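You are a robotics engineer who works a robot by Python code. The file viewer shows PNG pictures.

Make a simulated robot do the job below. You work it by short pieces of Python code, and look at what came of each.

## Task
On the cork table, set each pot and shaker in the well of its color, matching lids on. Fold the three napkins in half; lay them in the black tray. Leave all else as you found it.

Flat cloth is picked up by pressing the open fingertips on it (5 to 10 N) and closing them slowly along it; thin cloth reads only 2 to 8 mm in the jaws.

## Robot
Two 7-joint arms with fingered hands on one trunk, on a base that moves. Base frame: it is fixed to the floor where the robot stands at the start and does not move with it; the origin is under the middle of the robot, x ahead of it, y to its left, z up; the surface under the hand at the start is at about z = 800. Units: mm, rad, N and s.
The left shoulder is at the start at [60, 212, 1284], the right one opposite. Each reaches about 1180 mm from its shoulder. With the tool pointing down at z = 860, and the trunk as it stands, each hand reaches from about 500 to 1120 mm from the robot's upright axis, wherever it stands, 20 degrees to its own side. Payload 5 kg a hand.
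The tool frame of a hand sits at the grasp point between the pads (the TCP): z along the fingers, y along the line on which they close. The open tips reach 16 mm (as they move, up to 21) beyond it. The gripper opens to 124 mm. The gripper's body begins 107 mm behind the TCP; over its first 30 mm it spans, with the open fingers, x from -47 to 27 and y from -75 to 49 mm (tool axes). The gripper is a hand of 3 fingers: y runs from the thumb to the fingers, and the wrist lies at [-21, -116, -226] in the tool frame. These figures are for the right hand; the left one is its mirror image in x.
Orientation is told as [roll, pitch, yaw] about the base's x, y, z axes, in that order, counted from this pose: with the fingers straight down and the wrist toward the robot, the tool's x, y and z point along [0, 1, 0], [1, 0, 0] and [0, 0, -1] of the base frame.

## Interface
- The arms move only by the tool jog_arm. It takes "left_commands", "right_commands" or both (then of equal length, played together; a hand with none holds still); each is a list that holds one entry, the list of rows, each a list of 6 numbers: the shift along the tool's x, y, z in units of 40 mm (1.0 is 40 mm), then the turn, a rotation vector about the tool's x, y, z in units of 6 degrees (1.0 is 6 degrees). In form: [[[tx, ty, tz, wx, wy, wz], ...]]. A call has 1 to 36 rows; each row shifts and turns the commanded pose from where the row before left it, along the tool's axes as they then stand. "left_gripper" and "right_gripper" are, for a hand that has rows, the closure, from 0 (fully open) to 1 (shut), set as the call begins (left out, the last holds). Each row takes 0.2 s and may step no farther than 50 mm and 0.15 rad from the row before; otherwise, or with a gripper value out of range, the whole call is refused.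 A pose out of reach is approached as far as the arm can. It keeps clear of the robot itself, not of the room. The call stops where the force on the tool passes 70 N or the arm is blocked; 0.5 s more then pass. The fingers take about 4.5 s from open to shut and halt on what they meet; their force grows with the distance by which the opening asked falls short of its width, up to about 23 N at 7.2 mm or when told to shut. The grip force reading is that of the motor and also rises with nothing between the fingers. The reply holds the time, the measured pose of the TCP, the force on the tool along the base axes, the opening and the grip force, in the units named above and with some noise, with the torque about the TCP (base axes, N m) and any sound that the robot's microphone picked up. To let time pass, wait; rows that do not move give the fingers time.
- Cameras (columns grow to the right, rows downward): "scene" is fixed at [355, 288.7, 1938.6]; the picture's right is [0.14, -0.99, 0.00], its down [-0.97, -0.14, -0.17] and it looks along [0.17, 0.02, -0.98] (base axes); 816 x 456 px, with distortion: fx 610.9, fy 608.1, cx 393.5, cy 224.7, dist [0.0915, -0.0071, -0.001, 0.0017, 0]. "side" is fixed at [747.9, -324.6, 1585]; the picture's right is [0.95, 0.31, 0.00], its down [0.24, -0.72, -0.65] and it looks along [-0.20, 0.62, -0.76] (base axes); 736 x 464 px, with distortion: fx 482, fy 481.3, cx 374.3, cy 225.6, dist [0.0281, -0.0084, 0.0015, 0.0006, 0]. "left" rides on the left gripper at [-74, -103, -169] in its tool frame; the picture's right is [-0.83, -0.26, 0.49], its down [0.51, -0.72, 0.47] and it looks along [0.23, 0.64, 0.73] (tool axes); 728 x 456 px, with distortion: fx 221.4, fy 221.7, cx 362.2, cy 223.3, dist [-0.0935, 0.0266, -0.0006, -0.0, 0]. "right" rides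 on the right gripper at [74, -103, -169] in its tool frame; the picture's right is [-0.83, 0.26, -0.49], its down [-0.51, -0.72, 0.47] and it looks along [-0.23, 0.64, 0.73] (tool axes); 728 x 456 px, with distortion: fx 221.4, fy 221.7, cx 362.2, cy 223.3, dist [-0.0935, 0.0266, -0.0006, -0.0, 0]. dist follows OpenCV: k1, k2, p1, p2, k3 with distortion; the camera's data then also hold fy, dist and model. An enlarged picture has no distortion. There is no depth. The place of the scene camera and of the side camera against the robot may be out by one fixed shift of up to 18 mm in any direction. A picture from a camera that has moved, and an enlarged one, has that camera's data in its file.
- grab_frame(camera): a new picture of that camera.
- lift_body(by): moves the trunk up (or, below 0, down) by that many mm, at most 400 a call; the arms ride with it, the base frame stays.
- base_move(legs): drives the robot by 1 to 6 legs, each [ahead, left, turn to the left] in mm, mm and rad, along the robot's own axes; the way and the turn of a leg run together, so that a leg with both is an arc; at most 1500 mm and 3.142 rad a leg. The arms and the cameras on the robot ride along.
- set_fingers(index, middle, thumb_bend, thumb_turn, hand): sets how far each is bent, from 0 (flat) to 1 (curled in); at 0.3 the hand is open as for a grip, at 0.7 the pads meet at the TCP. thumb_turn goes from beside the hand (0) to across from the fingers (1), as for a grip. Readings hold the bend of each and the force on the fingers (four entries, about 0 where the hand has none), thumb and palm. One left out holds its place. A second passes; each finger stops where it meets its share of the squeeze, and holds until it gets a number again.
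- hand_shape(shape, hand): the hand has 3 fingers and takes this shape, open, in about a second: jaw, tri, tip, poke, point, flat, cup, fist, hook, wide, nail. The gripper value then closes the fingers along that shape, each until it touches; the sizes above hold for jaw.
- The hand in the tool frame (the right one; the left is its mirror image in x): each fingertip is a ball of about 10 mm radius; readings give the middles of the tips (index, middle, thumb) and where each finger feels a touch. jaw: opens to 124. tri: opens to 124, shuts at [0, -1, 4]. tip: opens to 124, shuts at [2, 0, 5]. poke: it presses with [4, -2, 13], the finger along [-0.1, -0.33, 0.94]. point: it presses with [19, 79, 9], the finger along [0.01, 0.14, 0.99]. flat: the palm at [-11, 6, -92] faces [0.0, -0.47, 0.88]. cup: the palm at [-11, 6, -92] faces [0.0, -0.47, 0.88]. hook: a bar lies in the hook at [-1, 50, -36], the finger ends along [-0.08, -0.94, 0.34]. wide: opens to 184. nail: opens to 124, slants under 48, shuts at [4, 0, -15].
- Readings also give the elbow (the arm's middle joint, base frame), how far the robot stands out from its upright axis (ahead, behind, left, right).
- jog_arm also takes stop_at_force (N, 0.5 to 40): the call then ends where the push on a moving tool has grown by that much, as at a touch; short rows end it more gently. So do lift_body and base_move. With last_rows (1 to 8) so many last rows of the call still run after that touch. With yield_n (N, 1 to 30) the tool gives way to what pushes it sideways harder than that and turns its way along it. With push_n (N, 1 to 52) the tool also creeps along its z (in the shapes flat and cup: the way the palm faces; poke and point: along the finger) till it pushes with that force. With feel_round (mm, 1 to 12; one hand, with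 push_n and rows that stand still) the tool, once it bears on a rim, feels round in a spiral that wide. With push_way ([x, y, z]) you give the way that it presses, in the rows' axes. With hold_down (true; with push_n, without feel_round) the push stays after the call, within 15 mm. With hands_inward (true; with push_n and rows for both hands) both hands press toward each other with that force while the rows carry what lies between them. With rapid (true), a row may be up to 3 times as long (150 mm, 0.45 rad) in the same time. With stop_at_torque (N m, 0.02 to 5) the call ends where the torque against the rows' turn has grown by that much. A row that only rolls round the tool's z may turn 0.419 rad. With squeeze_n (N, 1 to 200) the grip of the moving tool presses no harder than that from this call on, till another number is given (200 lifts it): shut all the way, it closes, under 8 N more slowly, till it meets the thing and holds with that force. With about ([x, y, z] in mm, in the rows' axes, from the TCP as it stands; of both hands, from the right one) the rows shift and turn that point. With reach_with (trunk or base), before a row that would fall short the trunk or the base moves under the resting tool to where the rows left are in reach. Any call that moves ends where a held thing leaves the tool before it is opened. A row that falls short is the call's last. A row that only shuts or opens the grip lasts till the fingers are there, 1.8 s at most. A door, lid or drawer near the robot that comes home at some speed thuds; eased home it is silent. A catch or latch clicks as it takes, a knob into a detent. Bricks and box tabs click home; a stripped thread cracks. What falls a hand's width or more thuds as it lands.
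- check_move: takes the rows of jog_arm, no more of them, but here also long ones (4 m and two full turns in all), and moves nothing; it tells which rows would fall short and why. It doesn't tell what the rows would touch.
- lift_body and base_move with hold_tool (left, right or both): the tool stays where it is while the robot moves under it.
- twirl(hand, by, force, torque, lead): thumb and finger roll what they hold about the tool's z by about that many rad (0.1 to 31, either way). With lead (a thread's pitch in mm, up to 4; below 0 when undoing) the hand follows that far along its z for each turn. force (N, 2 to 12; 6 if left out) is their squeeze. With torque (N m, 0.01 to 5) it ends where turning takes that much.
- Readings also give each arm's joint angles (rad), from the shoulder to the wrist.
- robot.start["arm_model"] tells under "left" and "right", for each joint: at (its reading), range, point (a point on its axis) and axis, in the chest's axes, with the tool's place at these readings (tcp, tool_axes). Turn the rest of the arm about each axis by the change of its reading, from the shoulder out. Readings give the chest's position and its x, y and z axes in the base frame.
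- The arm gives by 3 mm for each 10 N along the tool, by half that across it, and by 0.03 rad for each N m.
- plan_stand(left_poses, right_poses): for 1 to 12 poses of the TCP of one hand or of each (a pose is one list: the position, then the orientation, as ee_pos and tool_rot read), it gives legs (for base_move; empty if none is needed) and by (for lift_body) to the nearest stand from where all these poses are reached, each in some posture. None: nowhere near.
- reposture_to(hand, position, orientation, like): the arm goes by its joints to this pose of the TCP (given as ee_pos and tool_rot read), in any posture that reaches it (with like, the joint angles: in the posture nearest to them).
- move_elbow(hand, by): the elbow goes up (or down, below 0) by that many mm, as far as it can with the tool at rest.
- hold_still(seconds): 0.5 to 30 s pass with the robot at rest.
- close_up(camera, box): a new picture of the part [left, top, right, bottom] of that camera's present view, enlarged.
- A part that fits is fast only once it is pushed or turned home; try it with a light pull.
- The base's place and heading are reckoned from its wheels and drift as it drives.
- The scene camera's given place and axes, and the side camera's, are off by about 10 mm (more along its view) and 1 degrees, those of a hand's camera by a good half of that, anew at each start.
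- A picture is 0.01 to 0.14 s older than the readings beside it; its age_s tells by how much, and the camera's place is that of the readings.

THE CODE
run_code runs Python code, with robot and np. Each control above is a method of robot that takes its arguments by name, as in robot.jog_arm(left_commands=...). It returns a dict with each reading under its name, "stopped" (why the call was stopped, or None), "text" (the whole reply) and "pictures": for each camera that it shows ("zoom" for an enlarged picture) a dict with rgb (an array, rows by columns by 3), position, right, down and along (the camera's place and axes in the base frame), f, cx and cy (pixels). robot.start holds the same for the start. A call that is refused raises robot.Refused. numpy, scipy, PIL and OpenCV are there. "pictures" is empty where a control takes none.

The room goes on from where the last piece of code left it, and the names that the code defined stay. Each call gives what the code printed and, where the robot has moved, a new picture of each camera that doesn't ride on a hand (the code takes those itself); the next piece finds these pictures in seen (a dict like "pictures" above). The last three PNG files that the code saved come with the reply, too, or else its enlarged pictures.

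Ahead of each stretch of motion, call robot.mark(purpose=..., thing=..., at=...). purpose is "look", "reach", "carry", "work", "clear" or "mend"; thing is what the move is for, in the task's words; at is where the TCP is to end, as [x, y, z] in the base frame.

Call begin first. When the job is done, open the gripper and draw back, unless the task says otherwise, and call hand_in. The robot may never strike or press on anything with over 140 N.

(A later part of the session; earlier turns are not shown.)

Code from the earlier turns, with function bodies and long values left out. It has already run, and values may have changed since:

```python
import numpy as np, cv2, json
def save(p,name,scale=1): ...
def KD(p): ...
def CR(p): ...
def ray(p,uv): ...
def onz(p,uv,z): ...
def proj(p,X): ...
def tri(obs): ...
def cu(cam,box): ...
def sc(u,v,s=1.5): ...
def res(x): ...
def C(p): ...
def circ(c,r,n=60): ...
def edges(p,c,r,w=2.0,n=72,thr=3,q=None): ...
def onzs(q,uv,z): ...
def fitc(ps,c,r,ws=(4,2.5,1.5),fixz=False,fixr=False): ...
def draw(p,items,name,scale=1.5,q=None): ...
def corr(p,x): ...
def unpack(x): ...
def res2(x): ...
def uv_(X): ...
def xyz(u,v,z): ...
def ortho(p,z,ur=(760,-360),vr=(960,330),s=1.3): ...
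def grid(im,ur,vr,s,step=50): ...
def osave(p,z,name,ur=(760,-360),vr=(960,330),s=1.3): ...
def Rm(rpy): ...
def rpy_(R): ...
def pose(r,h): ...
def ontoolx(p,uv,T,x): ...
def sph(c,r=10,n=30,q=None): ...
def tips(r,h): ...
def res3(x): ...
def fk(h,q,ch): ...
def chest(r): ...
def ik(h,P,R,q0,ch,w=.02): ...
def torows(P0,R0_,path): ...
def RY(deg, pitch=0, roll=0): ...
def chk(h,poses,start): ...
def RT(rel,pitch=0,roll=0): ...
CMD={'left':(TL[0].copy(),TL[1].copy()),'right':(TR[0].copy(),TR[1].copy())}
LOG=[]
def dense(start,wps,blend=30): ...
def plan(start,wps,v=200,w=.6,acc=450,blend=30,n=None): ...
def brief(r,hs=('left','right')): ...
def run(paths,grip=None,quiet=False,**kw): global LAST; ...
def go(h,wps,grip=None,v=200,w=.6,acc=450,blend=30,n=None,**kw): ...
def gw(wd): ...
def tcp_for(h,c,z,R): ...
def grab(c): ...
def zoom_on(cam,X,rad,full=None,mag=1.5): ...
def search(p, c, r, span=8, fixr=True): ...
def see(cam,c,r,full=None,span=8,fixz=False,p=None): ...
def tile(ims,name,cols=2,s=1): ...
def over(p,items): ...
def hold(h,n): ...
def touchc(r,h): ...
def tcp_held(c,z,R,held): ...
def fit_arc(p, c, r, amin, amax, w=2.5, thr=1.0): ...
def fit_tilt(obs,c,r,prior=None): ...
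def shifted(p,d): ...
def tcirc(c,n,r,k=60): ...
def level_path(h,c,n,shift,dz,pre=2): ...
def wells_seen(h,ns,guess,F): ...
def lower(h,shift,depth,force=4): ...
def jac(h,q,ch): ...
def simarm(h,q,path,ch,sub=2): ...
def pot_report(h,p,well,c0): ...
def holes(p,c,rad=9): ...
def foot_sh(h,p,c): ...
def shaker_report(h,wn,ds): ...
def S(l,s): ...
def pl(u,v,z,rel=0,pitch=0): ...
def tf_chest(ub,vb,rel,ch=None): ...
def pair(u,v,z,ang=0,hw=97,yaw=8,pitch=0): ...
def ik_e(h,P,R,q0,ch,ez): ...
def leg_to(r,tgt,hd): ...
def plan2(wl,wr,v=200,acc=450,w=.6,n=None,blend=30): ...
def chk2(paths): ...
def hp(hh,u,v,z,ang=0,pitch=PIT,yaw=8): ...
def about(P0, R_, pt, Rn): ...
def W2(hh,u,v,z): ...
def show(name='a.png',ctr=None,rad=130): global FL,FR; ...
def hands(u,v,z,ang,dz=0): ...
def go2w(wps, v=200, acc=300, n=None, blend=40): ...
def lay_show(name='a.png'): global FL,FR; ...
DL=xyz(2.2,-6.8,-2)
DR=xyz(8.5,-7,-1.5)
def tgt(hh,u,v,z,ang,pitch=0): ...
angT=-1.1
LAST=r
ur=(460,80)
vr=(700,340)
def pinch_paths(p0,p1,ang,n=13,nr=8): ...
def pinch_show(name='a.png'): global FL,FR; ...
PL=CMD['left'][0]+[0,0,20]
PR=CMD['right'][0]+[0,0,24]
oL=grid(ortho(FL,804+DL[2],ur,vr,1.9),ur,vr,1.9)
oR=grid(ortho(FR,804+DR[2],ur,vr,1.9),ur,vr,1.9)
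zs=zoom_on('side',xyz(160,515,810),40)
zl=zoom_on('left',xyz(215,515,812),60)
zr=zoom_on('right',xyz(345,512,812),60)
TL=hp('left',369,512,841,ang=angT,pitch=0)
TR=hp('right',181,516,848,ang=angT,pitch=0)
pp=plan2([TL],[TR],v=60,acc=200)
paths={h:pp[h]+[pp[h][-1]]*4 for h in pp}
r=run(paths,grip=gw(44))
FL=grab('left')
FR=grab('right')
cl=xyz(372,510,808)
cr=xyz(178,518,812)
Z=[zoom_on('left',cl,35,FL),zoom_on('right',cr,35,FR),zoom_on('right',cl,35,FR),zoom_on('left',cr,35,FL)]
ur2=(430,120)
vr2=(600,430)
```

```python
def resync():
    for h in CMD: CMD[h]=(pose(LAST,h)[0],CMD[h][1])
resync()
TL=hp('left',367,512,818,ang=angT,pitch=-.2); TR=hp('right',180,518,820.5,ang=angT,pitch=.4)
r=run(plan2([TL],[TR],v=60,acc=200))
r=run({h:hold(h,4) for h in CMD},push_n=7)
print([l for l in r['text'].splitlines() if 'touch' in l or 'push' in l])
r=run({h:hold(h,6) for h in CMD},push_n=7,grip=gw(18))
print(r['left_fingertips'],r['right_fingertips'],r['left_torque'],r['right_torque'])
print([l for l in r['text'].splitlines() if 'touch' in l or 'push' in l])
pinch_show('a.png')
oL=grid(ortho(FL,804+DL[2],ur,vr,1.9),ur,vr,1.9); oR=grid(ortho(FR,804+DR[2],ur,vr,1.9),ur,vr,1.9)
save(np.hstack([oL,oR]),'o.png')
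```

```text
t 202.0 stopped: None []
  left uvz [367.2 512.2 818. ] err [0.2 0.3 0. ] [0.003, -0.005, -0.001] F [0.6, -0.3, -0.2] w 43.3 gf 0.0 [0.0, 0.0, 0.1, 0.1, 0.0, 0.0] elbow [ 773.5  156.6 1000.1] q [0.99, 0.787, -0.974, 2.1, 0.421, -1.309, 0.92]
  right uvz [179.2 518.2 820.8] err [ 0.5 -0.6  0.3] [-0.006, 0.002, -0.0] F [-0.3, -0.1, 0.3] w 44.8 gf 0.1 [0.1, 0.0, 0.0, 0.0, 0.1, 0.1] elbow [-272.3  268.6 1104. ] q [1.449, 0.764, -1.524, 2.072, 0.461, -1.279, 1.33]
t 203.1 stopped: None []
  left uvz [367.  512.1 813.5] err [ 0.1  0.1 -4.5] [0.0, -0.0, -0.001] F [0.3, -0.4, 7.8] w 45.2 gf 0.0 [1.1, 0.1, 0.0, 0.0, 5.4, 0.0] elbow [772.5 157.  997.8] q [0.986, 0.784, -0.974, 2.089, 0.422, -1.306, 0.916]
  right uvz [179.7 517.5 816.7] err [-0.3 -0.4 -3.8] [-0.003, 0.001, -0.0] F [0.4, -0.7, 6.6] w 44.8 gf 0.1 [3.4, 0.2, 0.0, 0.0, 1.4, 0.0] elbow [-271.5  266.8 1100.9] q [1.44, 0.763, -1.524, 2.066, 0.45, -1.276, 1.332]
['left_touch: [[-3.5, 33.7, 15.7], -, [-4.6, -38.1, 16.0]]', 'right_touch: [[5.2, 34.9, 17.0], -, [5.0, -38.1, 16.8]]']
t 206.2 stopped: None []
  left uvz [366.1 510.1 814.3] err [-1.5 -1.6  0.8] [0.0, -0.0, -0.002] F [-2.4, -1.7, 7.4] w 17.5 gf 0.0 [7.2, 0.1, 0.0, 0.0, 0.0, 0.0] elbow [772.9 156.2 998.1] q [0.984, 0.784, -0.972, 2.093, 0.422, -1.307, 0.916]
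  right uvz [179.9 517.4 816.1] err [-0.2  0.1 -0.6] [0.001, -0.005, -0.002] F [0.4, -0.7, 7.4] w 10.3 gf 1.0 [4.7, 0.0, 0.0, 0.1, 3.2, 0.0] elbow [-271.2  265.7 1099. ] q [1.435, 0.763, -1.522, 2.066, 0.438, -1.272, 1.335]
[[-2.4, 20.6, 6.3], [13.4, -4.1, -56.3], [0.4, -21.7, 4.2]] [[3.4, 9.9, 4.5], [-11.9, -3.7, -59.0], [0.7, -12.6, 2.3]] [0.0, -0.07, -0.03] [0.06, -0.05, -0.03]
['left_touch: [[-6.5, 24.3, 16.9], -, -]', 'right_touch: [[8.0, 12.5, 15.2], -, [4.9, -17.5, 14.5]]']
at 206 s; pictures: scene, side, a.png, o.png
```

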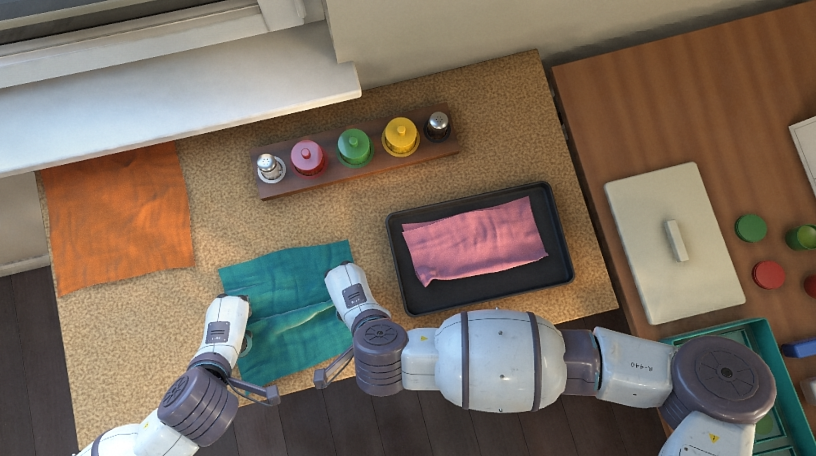

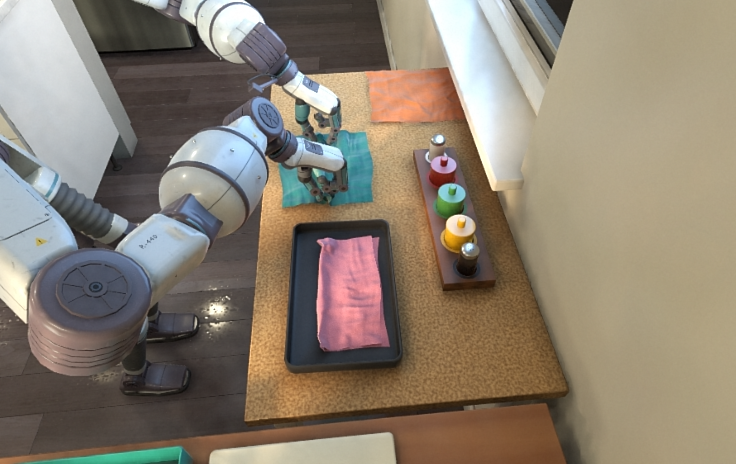

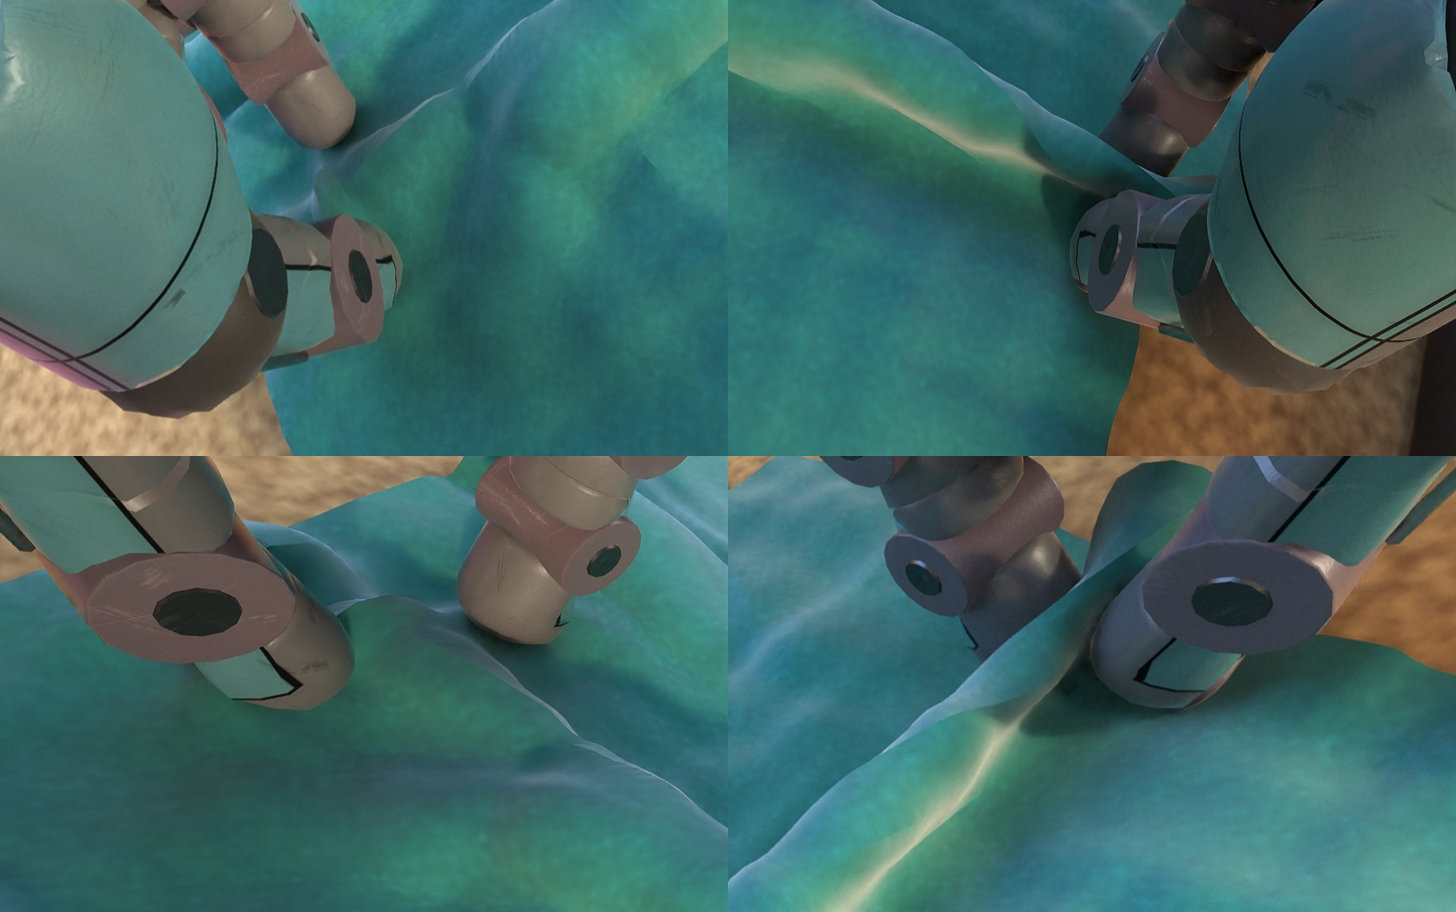

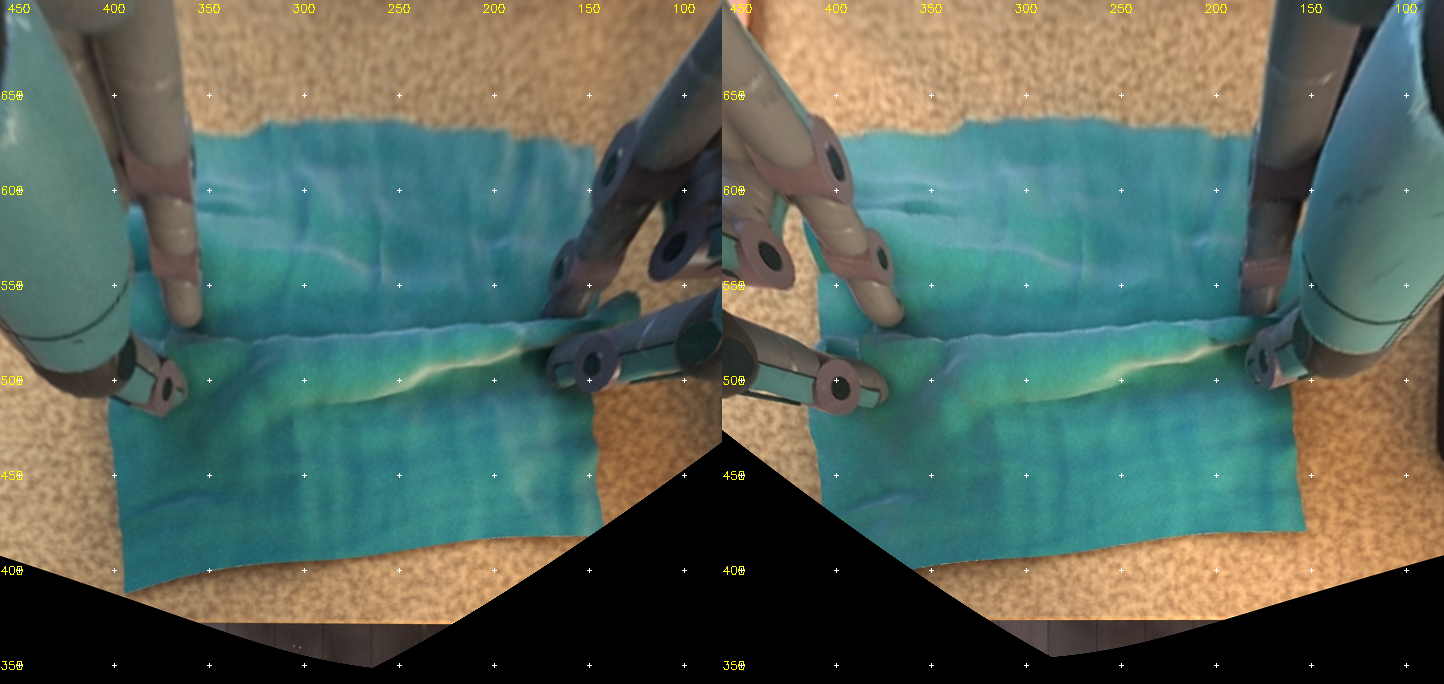

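```python
robot.mark(purpose='mend',thing='teal napkin',at=(CMD['right'][0]+[0,0,45]).tolist())
TL=hp('left',367,513,823,ang=angT,pitch=.5)
paths={'left':plan(CMD['left'],[TL],v=30,acc=150,n=3)+[TL]*4,'right':hold('right',7)}
r=run(paths,grip={'left':gw(42),'right':1},squeeze_n=12)
print(r['right_fingertips'])
if r['right_gripper_force']>8:
    TR=hp('right',180,518,863,ang=angT,pitch=0)
    r=go('right',[TR],v=50,acc=150); brief(r,['left'])
    resync()
FL=grab('left');FR=grab('right')
cl=xyz(369,512,810); cr=pose(r,'right')[0]-[0,0,10]
Z=[zoom_on('left',cl,35,FL),zoom_on('right',cr,35,FR),zoom_on('right',cl,35,FR),zoom_on('left',cr,35,FL)]
tile([z_['rgb'] for z_ in Z],'a.png')
oL=grid(ortho(FL,804+DL[2],ur,vr,1.9),ur,vr,1.9); oR=grid(ortho(FR,804+DR[2],ur,vr,1.9),ur,vr,1.9)
save(np.hstack([oL,oR]),'o.png')
```

```text
t 208.0 stopped: None []
  left uvz [367.4 514.5 819.9] err [ 1.2  1.  -3.1] [-0.002, -0.001, -0.004] F [0.3, -0.1, -0.3] w 43.3 gf 0.1 [0.0, 0.0, 0.0, 0.0, 0.0, 0.0] elbow [773.7 156.5 999.1] q [0.988, 0.787, -0.967, 2.098, 0.421, -1.304, 0.915]
  right uvz [180.3 518.8 816. ] err [ 1.2  0.9 -0.1] [0.003, -0.004, -0.0] F [0.0, -0.2, 6.1] w 6.5 gf 11.6 [5.4, 0.0, 0.1, 0.1, 0.9, 0.0] elbow [-271.2  265.7 1099. ] q [1.435, 0.763, -1.52, 2.066, 0.438, -1.272, 1.333]
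[[3.6, 7.6, 4.0], [-12.7, -3.0, -71.0], [0.6, -10.7, 2.3]]
t 209.8 stopped: None []
  right uvz [180.2 518.5 859.5] err [ 0.4  0.4 -3.5] [0.001, -0.002, -0.002] F [-0.3, 0.1, -0.2] w 4.9 gf 11.9 [0.0, 0.0, 0.0, 0.0, 0.0, 0.0] elbow [-276.3  272.3 1119.2] q [1.487, 0.775, -1.491, 2.114, 0.522, -1.326, 1.314]
t 209.8 stopped: None []
  left uvz [367.3 514.9 819.8] err [ 1.6  1.1 -3.2] [-0.002, -0.001, -0.004] F [0.4, -0.3, -0.2] w 43.3 gf 0.1 [0.0, 0.1, 0.1, 0.0, 0.0, 0.0] elbow [ 773.7  156.5 1000. ] q [0.988, 0.787, -0.967, 2.098, 0.421, -1.304, 0.915]
at 210 s; pictures: scene, side, a.png, o.png
```

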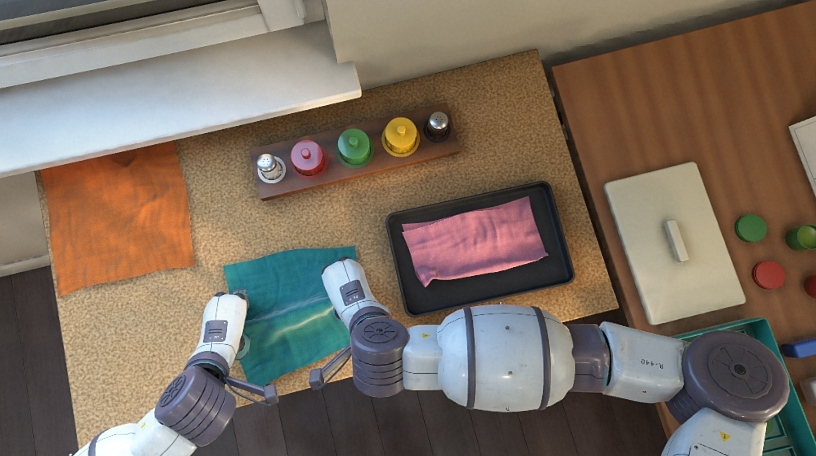

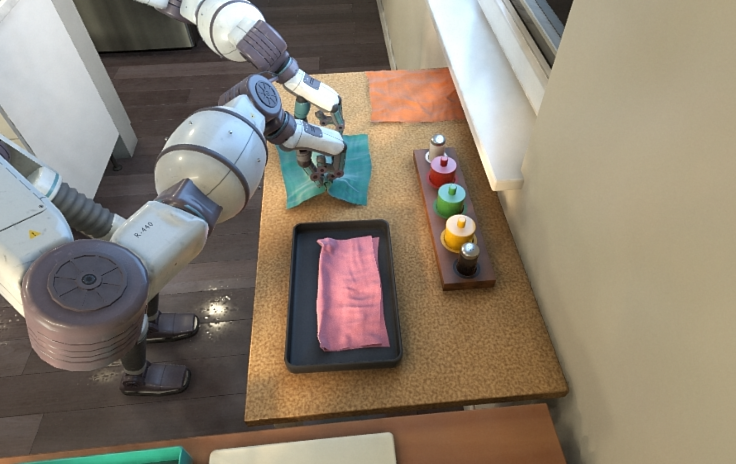

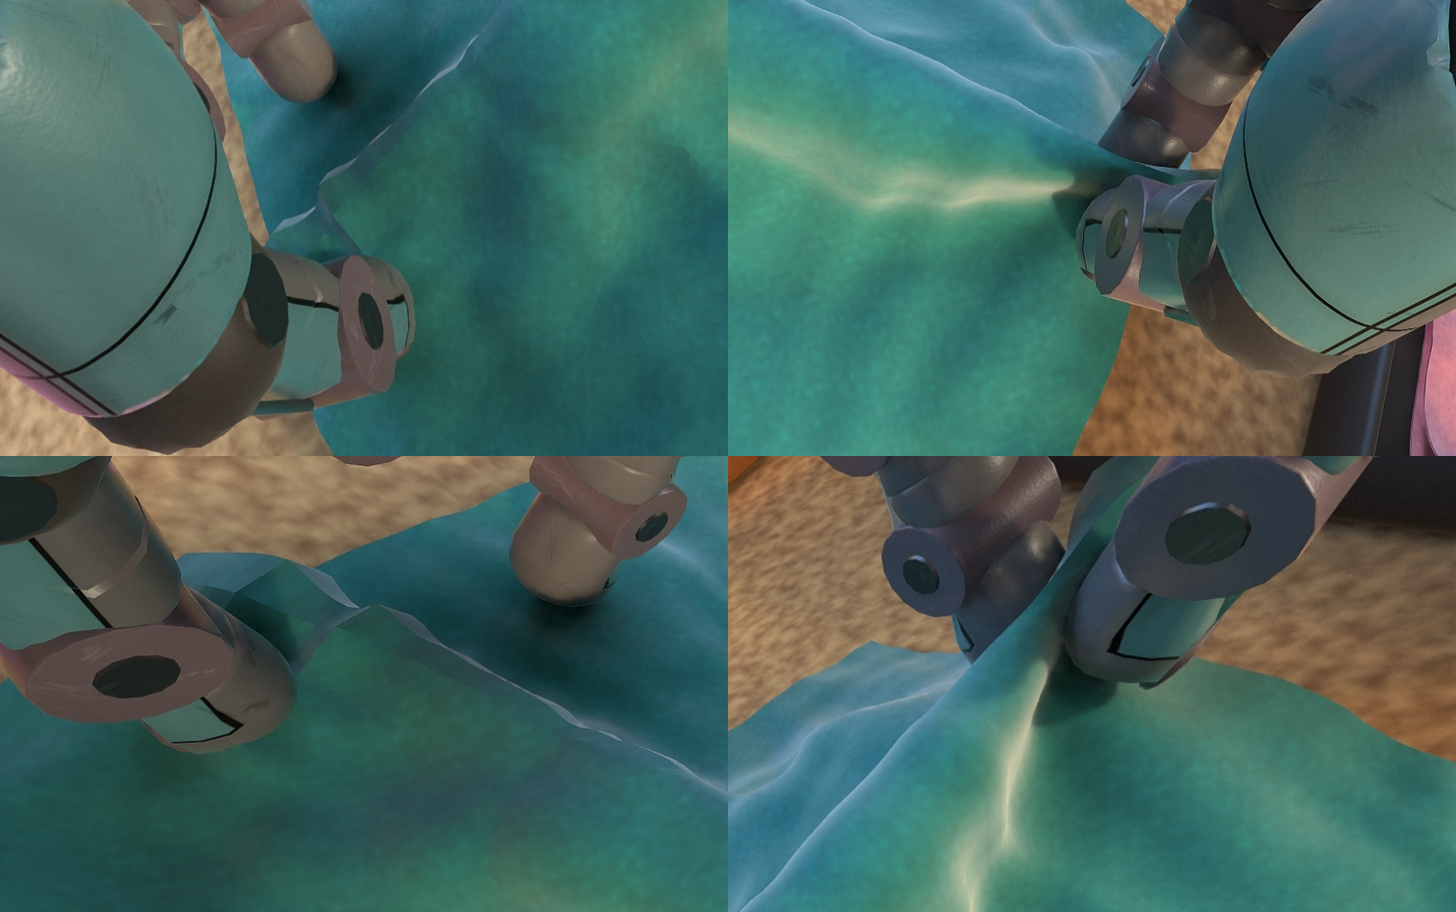

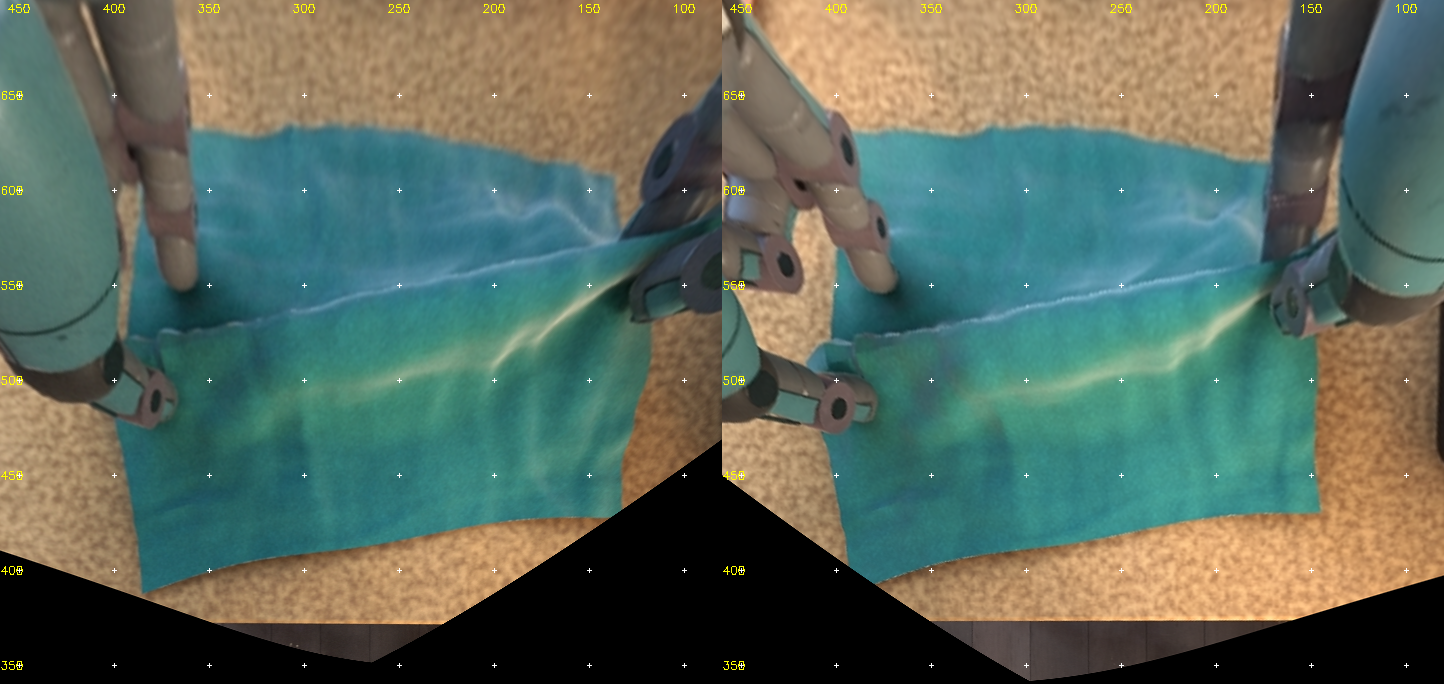

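```python
robot.mark(purpose='mend',thing='teal napkin',at=xyz(360,514,814).tolist())
pitL=1.0
TL=hp('left',360,514,817,ang=angT,pitch=pitL)
r=go('left',[TL],v=30,acc=150)
r=run({'left':hold('left',3)},push_n=7)
def ff(h):
    f=LAST[h+'_finger forces']; return f[0]+f[1],f[4]
r=run({'left':[about(*CMD['left'],np.array([0,0,16.]),hp('left',0,0,0,ang=angT,pitch=1.0+.25*(k+1))[1]) for k in range(3)]},push_n=7,grip=gw(28)); pitL=1.75
print(r['left_fingertips'],r['left_torque'],[l for l in r['text'].splitlines() if 'touch' in l or 'push' in l])
def left_show():
    global FL,FR
    FL=grab('left');FR=grab('right'); cl=pose(LAST,'left')[0]-[0,0,8]
    oL=grid(ortho(FL,804+DL[2],(460,80),(660,370),1.9),(460,80),(660,370),1.9)
    tile([zoom_on('left',cl,35,FL)['rgb'],zoom_on('right',cl,35,FR)['rgb']],'a.png'); save(oL,'o.png')
left_show()
```

```text
t 210.6 stopped: None []
  left uvz [359.9 513.4 816.8] err [-0.5 -0.3 -0.2] [-0.002, -0.001, -0.004] F [0.1, -0.1, -0.1] w 43.3 gf 0.1 [0.0, 0.0, 0.0, 0.0, 0.0, 0.0] elbow [769.2 156.8 995. ] q [0.981, 0.775, -0.972, 2.098, 0.398, -1.304, 0.923]
t 211.7 stopped: None []
  left uvz [360.1 513.8 813.9] err [-0.2  0.  -3.1] [-0.004, 0.005, -0.004] F [-0.3, -0.8, 8.1] w 44.1 gf 0.1 [0.0, 0.0, 0.1, 0.0, 1.9, 0.1] elbow [768.2 156.4 994. ] q [0.979, 0.771, -0.972, 2.089, 0.403, -1.3, 0.92]
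t 212.8 stopped: None []
  left uvz [359.9 512.5 814.3] err [-0.9 -0.6  0.4] [-0.0, 0.01, -0.004] F [-3.3, -1.0, 6.0] w 34.6 gf 12.2 [0.0, 0.1, 0.0, 0.0, 1.6, 0.1] elbow [768.7 155.4 993.1] q [0.976, 0.773, -0.974, 2.096, 0.387, -1.302, 0.923]
[[-3.0, 22.8, 4.0], [13.4, -4.1, -56.3], [0.1, -29.7, 4.2]] [-0.06, 0.28, 0.0] ['left_touch: [-, -, [-3.9, -35.3, 15.9]]']
at 214 s; pictures: scene, side, a.png, o.png
```

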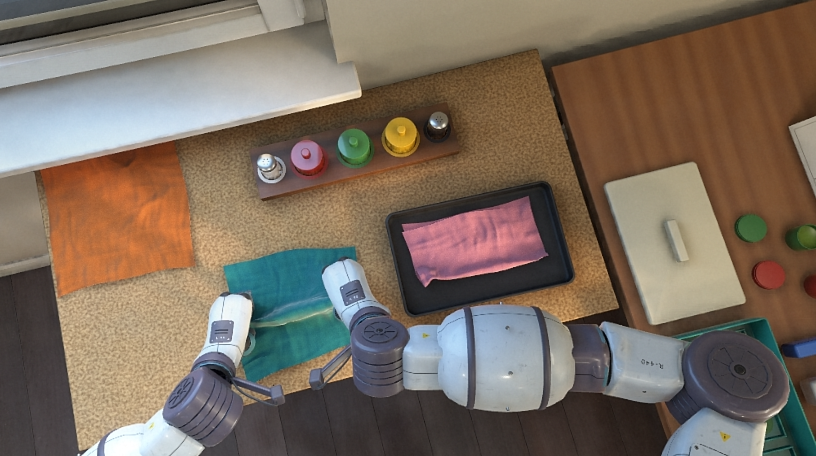

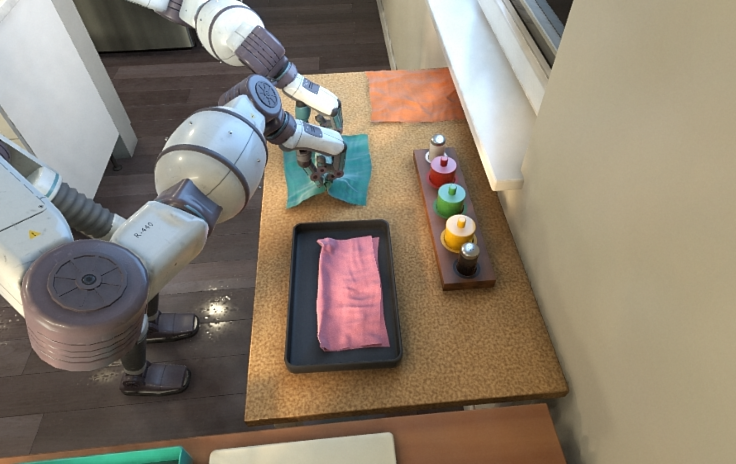

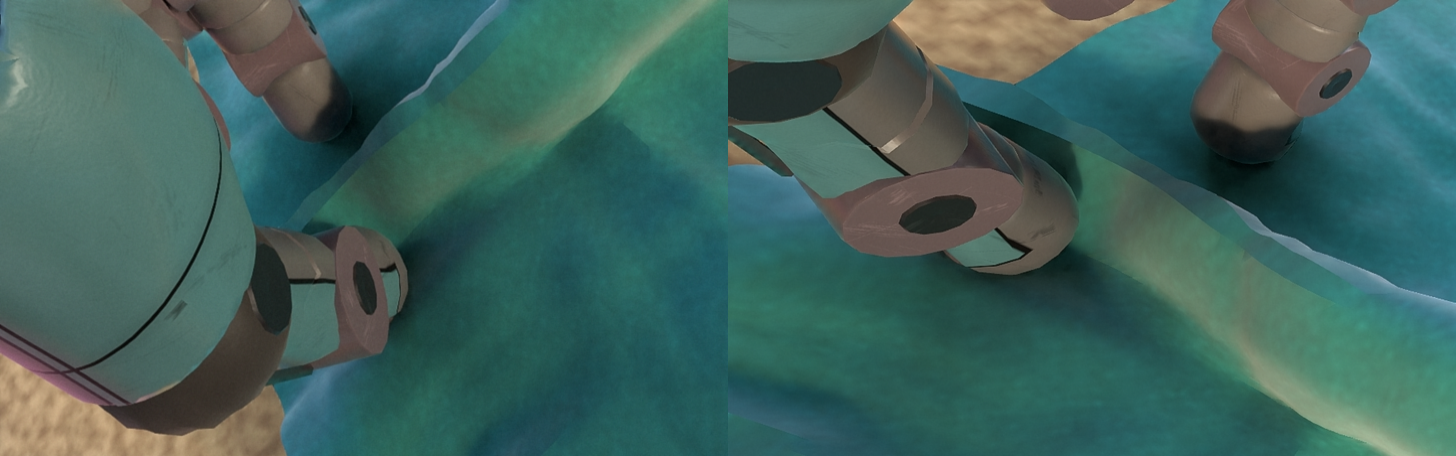

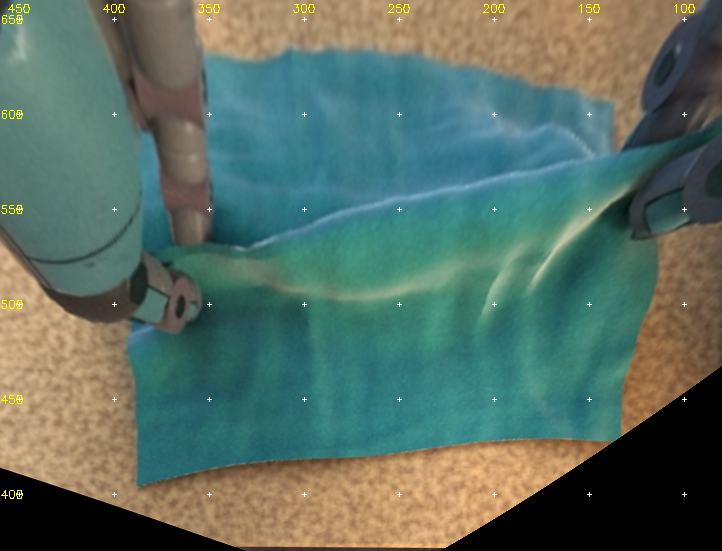

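```python
q=robot.grab_frame(camera='left'); print(q['text'][:1200])
left_show()
```

```text
taken
at 214 s; pictures: a.png, o.png
```

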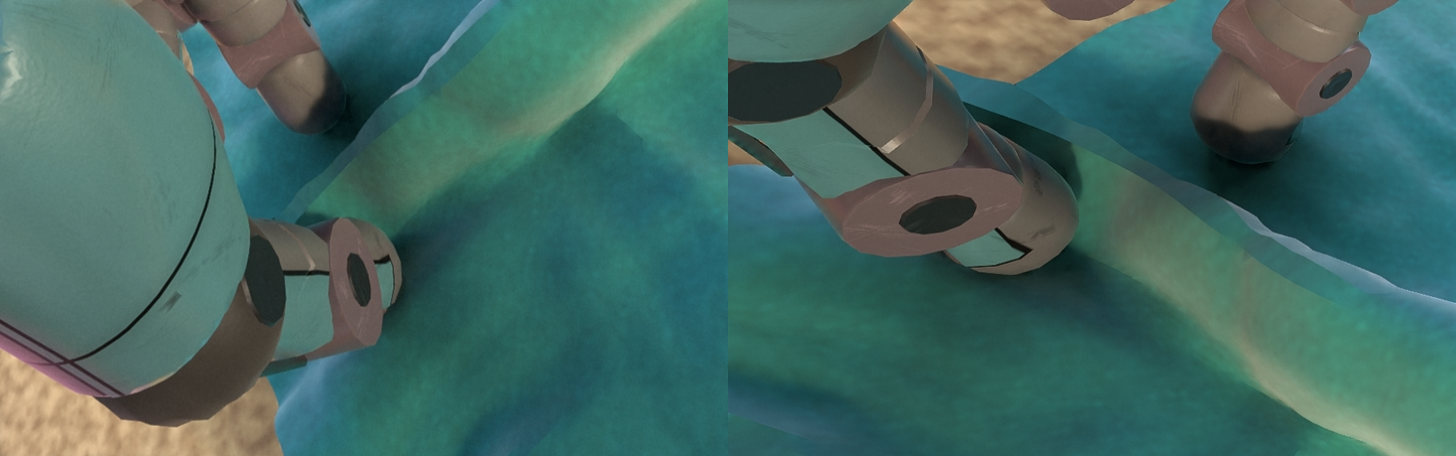

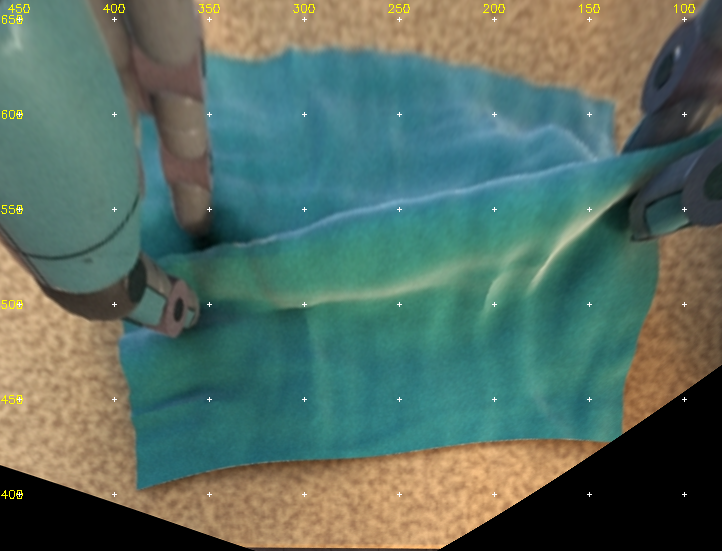

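```python
r=run({'left':[about(*CMD['left'],np.array([0,0,16.]),hp('left',0,0,0,ang=angT,pitch=1.3)[1])]*11},push_n=6,grip=1,squeeze_n=12)
print(r['left_fingertips'],r['left_torque'],[l for l in r['text'].splitlines() if 'touch' in l or 'push' in l])
left_show()
```

```text
t 216.5 stopped: None []
  left uvz [361.1 514.4 814.7] err [1.2 1.9 0.4] [0.001, 0.004, -0.004] F [-0.8, 0.0, 6.3] w 0.0 gf 12.2 [0.0, 0.1, 0.1, 0.0, 6.0, 0.0] elbow [768.4 156.3 993.9] q [0.977, 0.773, -0.972, 2.094, 0.391, -1.302, 0.92]
[[-5.4, 5.9, 6.4], [12.9, -4.3, -66.6], [-0.7, -12.0, 5.1]] [0.07, 0.16, 0.03] ['left_touch: [-, -, [-4.6, -17.3, 16.8]]']
at 216 s; pictures: scene, side, a.png, o.png
```

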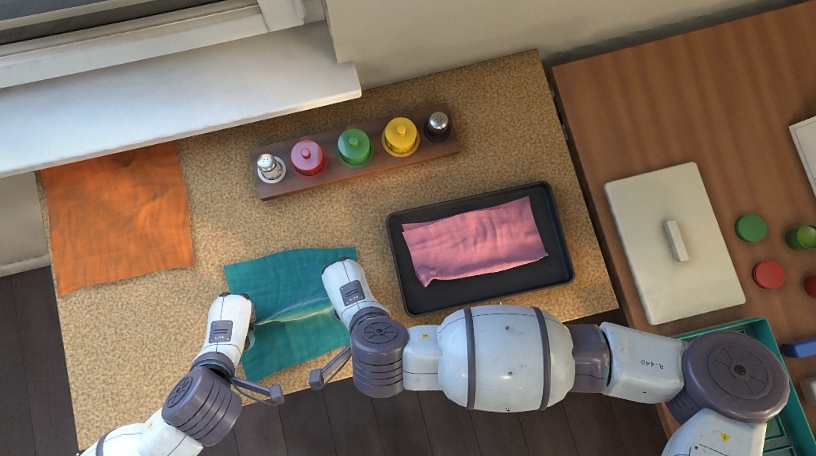

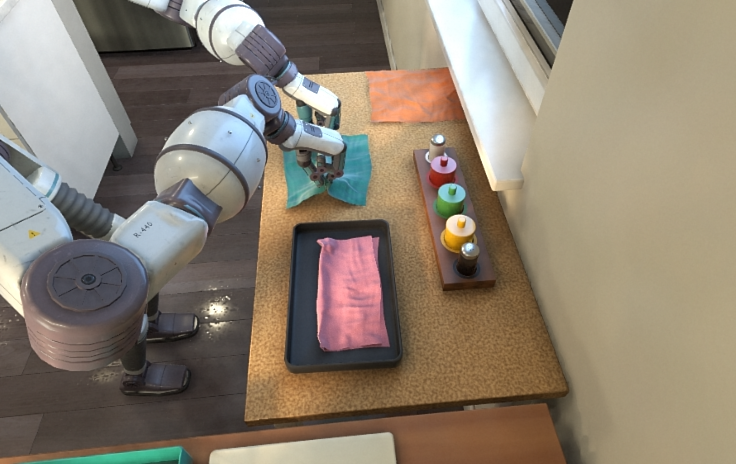

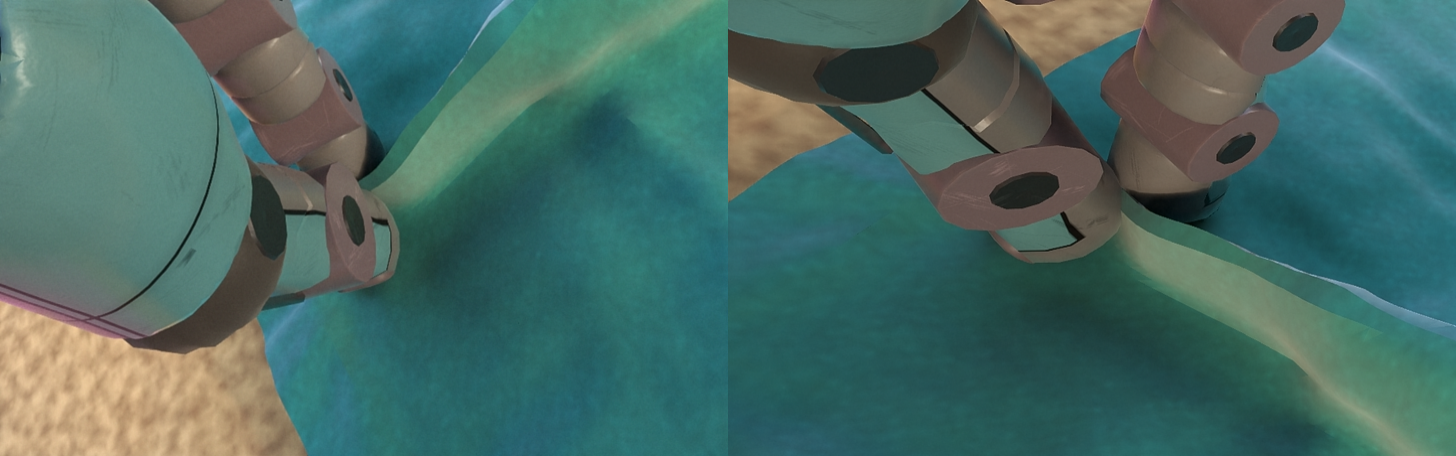

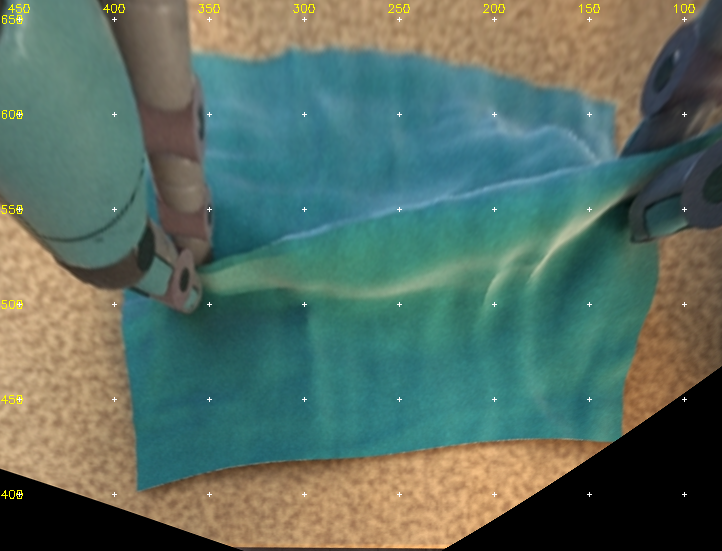

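```python
TL=hp('left',363,515,860,ang=angT,pitch=0)
robot.mark(purpose='carry',thing='teal napkin',at=TL[0].tolist())
r=go('left',[TL],v=40,acc=100); brief(r,['right'])
print(r['left_fingertips'])
resync()
pinch_show('a.png'); show('b.png',ctr=xyz(270,515,830))
```

```text
t 218.4 stopped: None []
  left uvz [361.8 514.4 857.2] err [-0.1 -1.3 -2.8] [-0.003, -0.005, -0.002] F [0.4, -0.3, -0.2] w 0.0 gf 12.4 [0.1, 0.1, 0.1, 0.1, 0.0, 0.0] elbow [ 770.5  169.4 1004.9] q [1.021, 0.777, -0.934, 2.136, 0.469, -1.381, 0.904]
t 218.4 stopped: None []
  right uvz [179.9 518.4 859.5] err [ 0.  -0.3  0. ] [0.001, -0.002, -0.002] F [-0.4, -0.1, 0.0] w 4.9 gf 12.3 [0.0, 0.0, 0.0, 0.0, 0.0, 0.0] elbow [-276.3  272.3 1119.2] q [1.487, 0.775, -1.491, 2.112, 0.522, -1.326, 1.314]
[[-5.4, 5.9, 6.4], [13.1, -1.8, -71.7], [-0.7, -12.0, 5.1]]
at 218 s; pictures: scene, side, a.png, b.png
```

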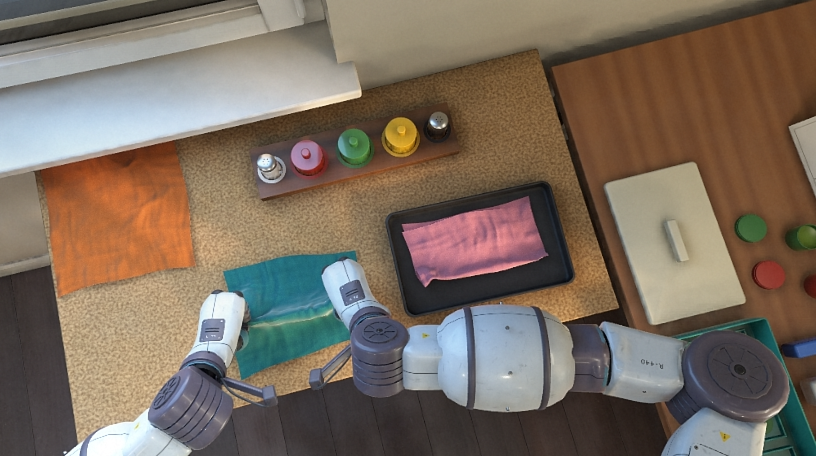

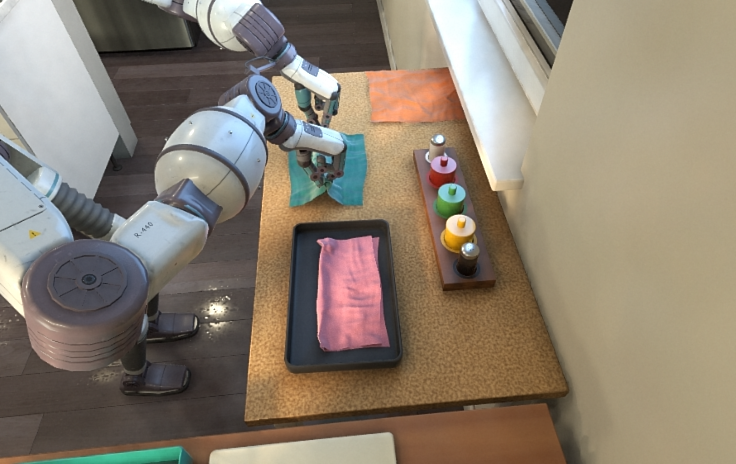

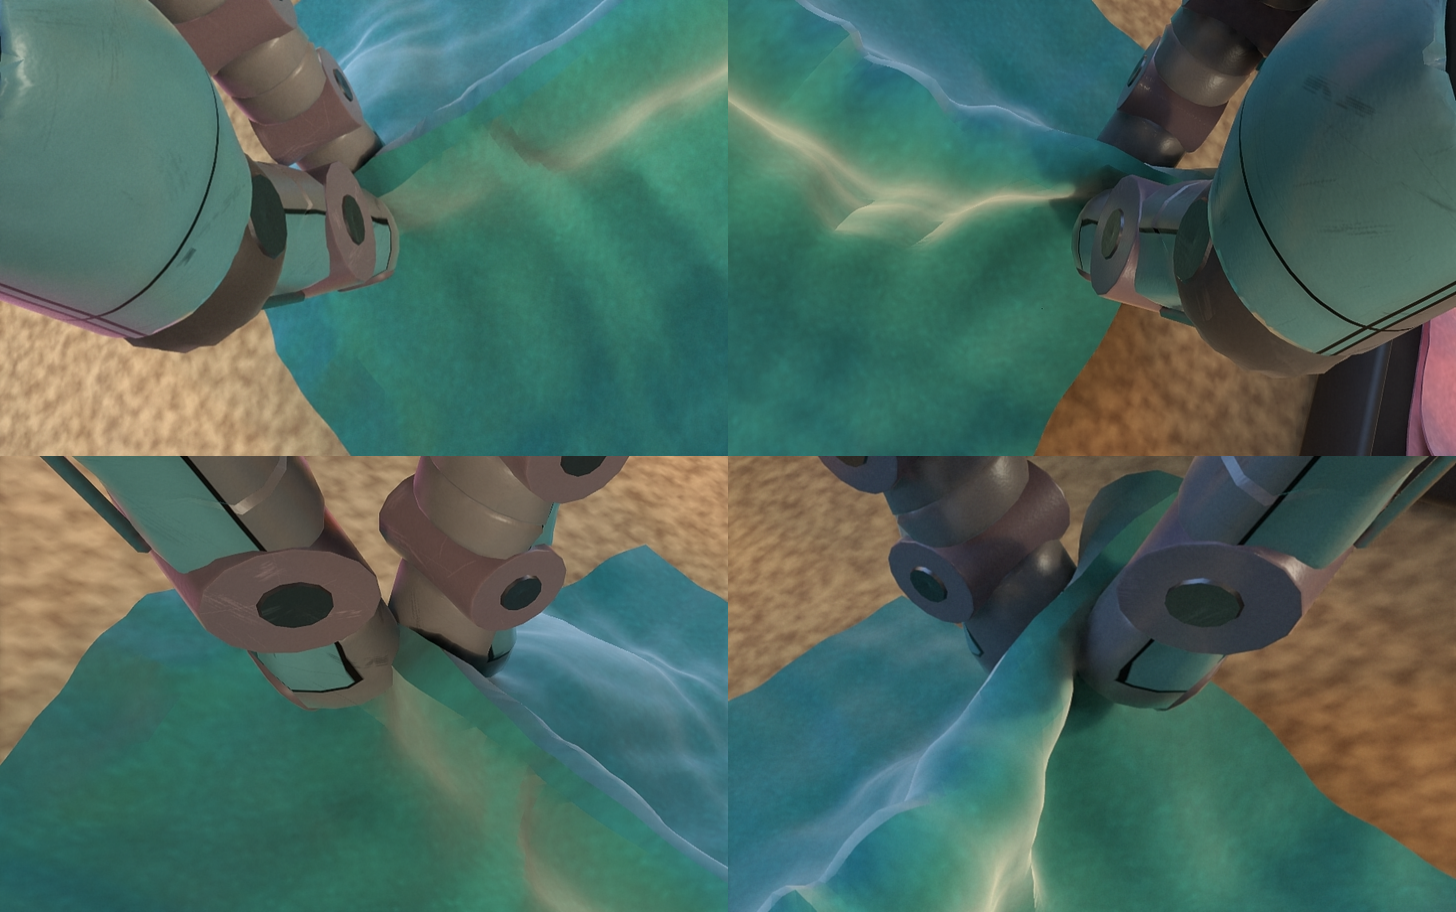

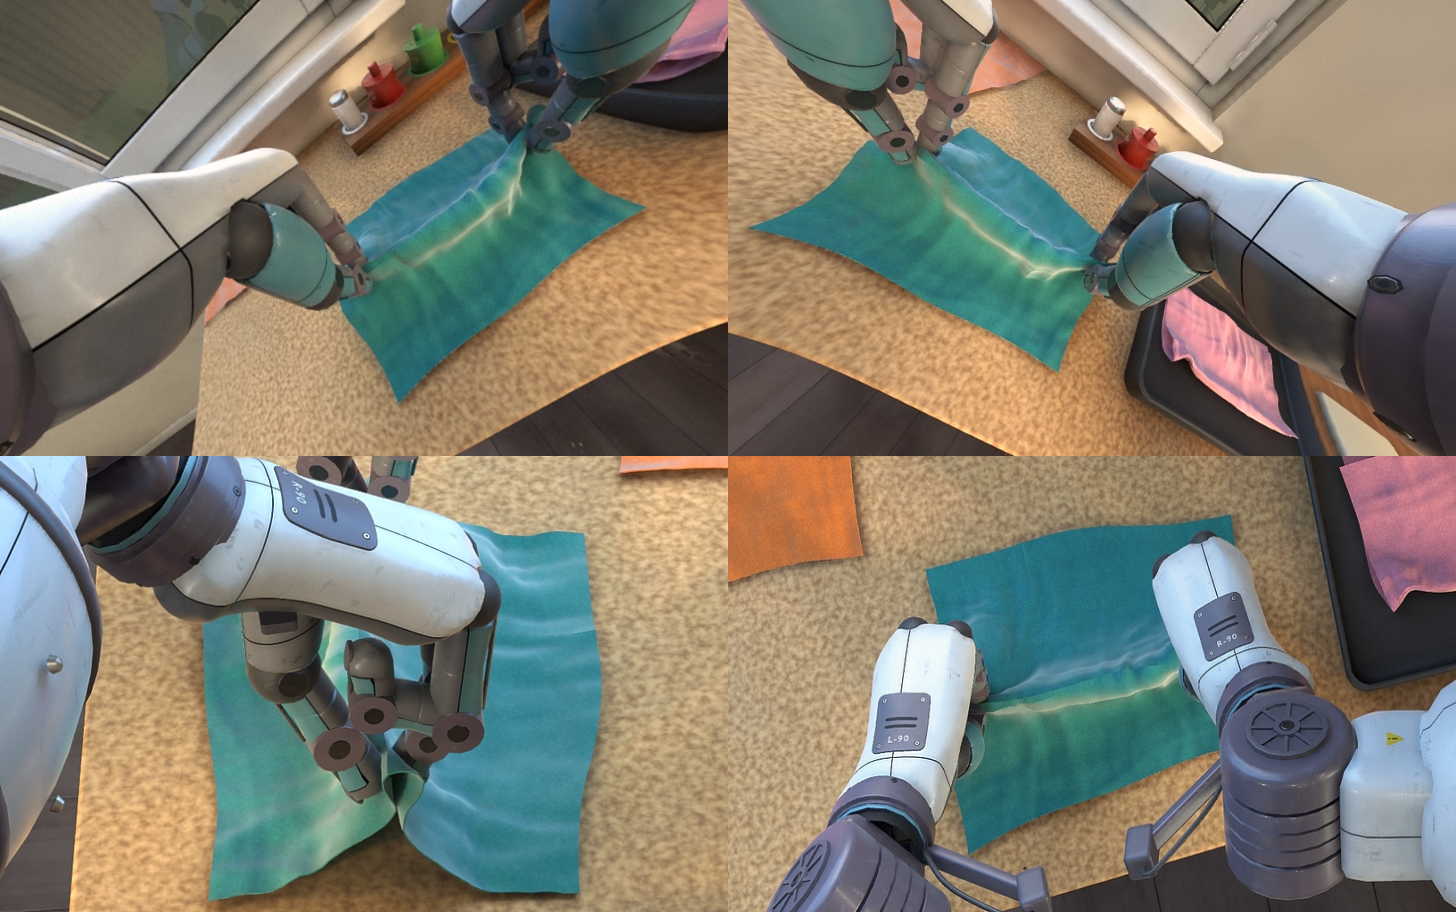

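```python
HWc=96
H1=hands(262,523,972,0,dz=3)
robot.mark(purpose='carry',thing='teal napkin',at=H1['left'][0].tolist())
H0=hands(264,523,930,0.6,dz=3)
r=run(go2w([H0,H1],v=90,acc=150))
FL=grab('left');FR=grab('right')
c_=xyz(262,523,895)
ZS=zoom_on('side',xyz(170,523,890),85)
tile([zoom_on('left',c_,130,FL,mag=1.2)['rgb'],zoom_on('right',c_,130,FR,mag=1.2)['rgb'],ZS['rgb'],zoom_on('scene',c_,130,mag=1.1)['rgb']],'a.png')
save(ZS,'b.png',1.5)
```

```text
t 220.8 stopped: None []
  left uvz [361.1 516.4 974. ] err [-0.2  0.9  1. ] [-0.002, -0.001, -0.002] F [0.6, -0.1, 0.0] w 0.0 gf 11.8 [0.0, 0.0, 0.0, 0.0, 0.0, 0.0] elbow [ 766.   213.2 1041. ] q [1.173, 0.757, -0.85, 2.22, 0.634, -1.592, 0.909]
  right uvz [174.6 515.9 967.1] err [-0.2  0.  -0.4] [0.002, -0.003, 0.003] F [-0.2, 0.1, -0.4] w 4.9 gf 12.2 [0.0, 0.0, 0.0, 0.0, 0.0, 0.1] elbow [-288.3  282.6 1168. ] q [1.613, 0.808, -1.395, 2.206, 0.71, -1.429, 1.251]
at 225 s; pictures: scene, side, a.png, b.png
```

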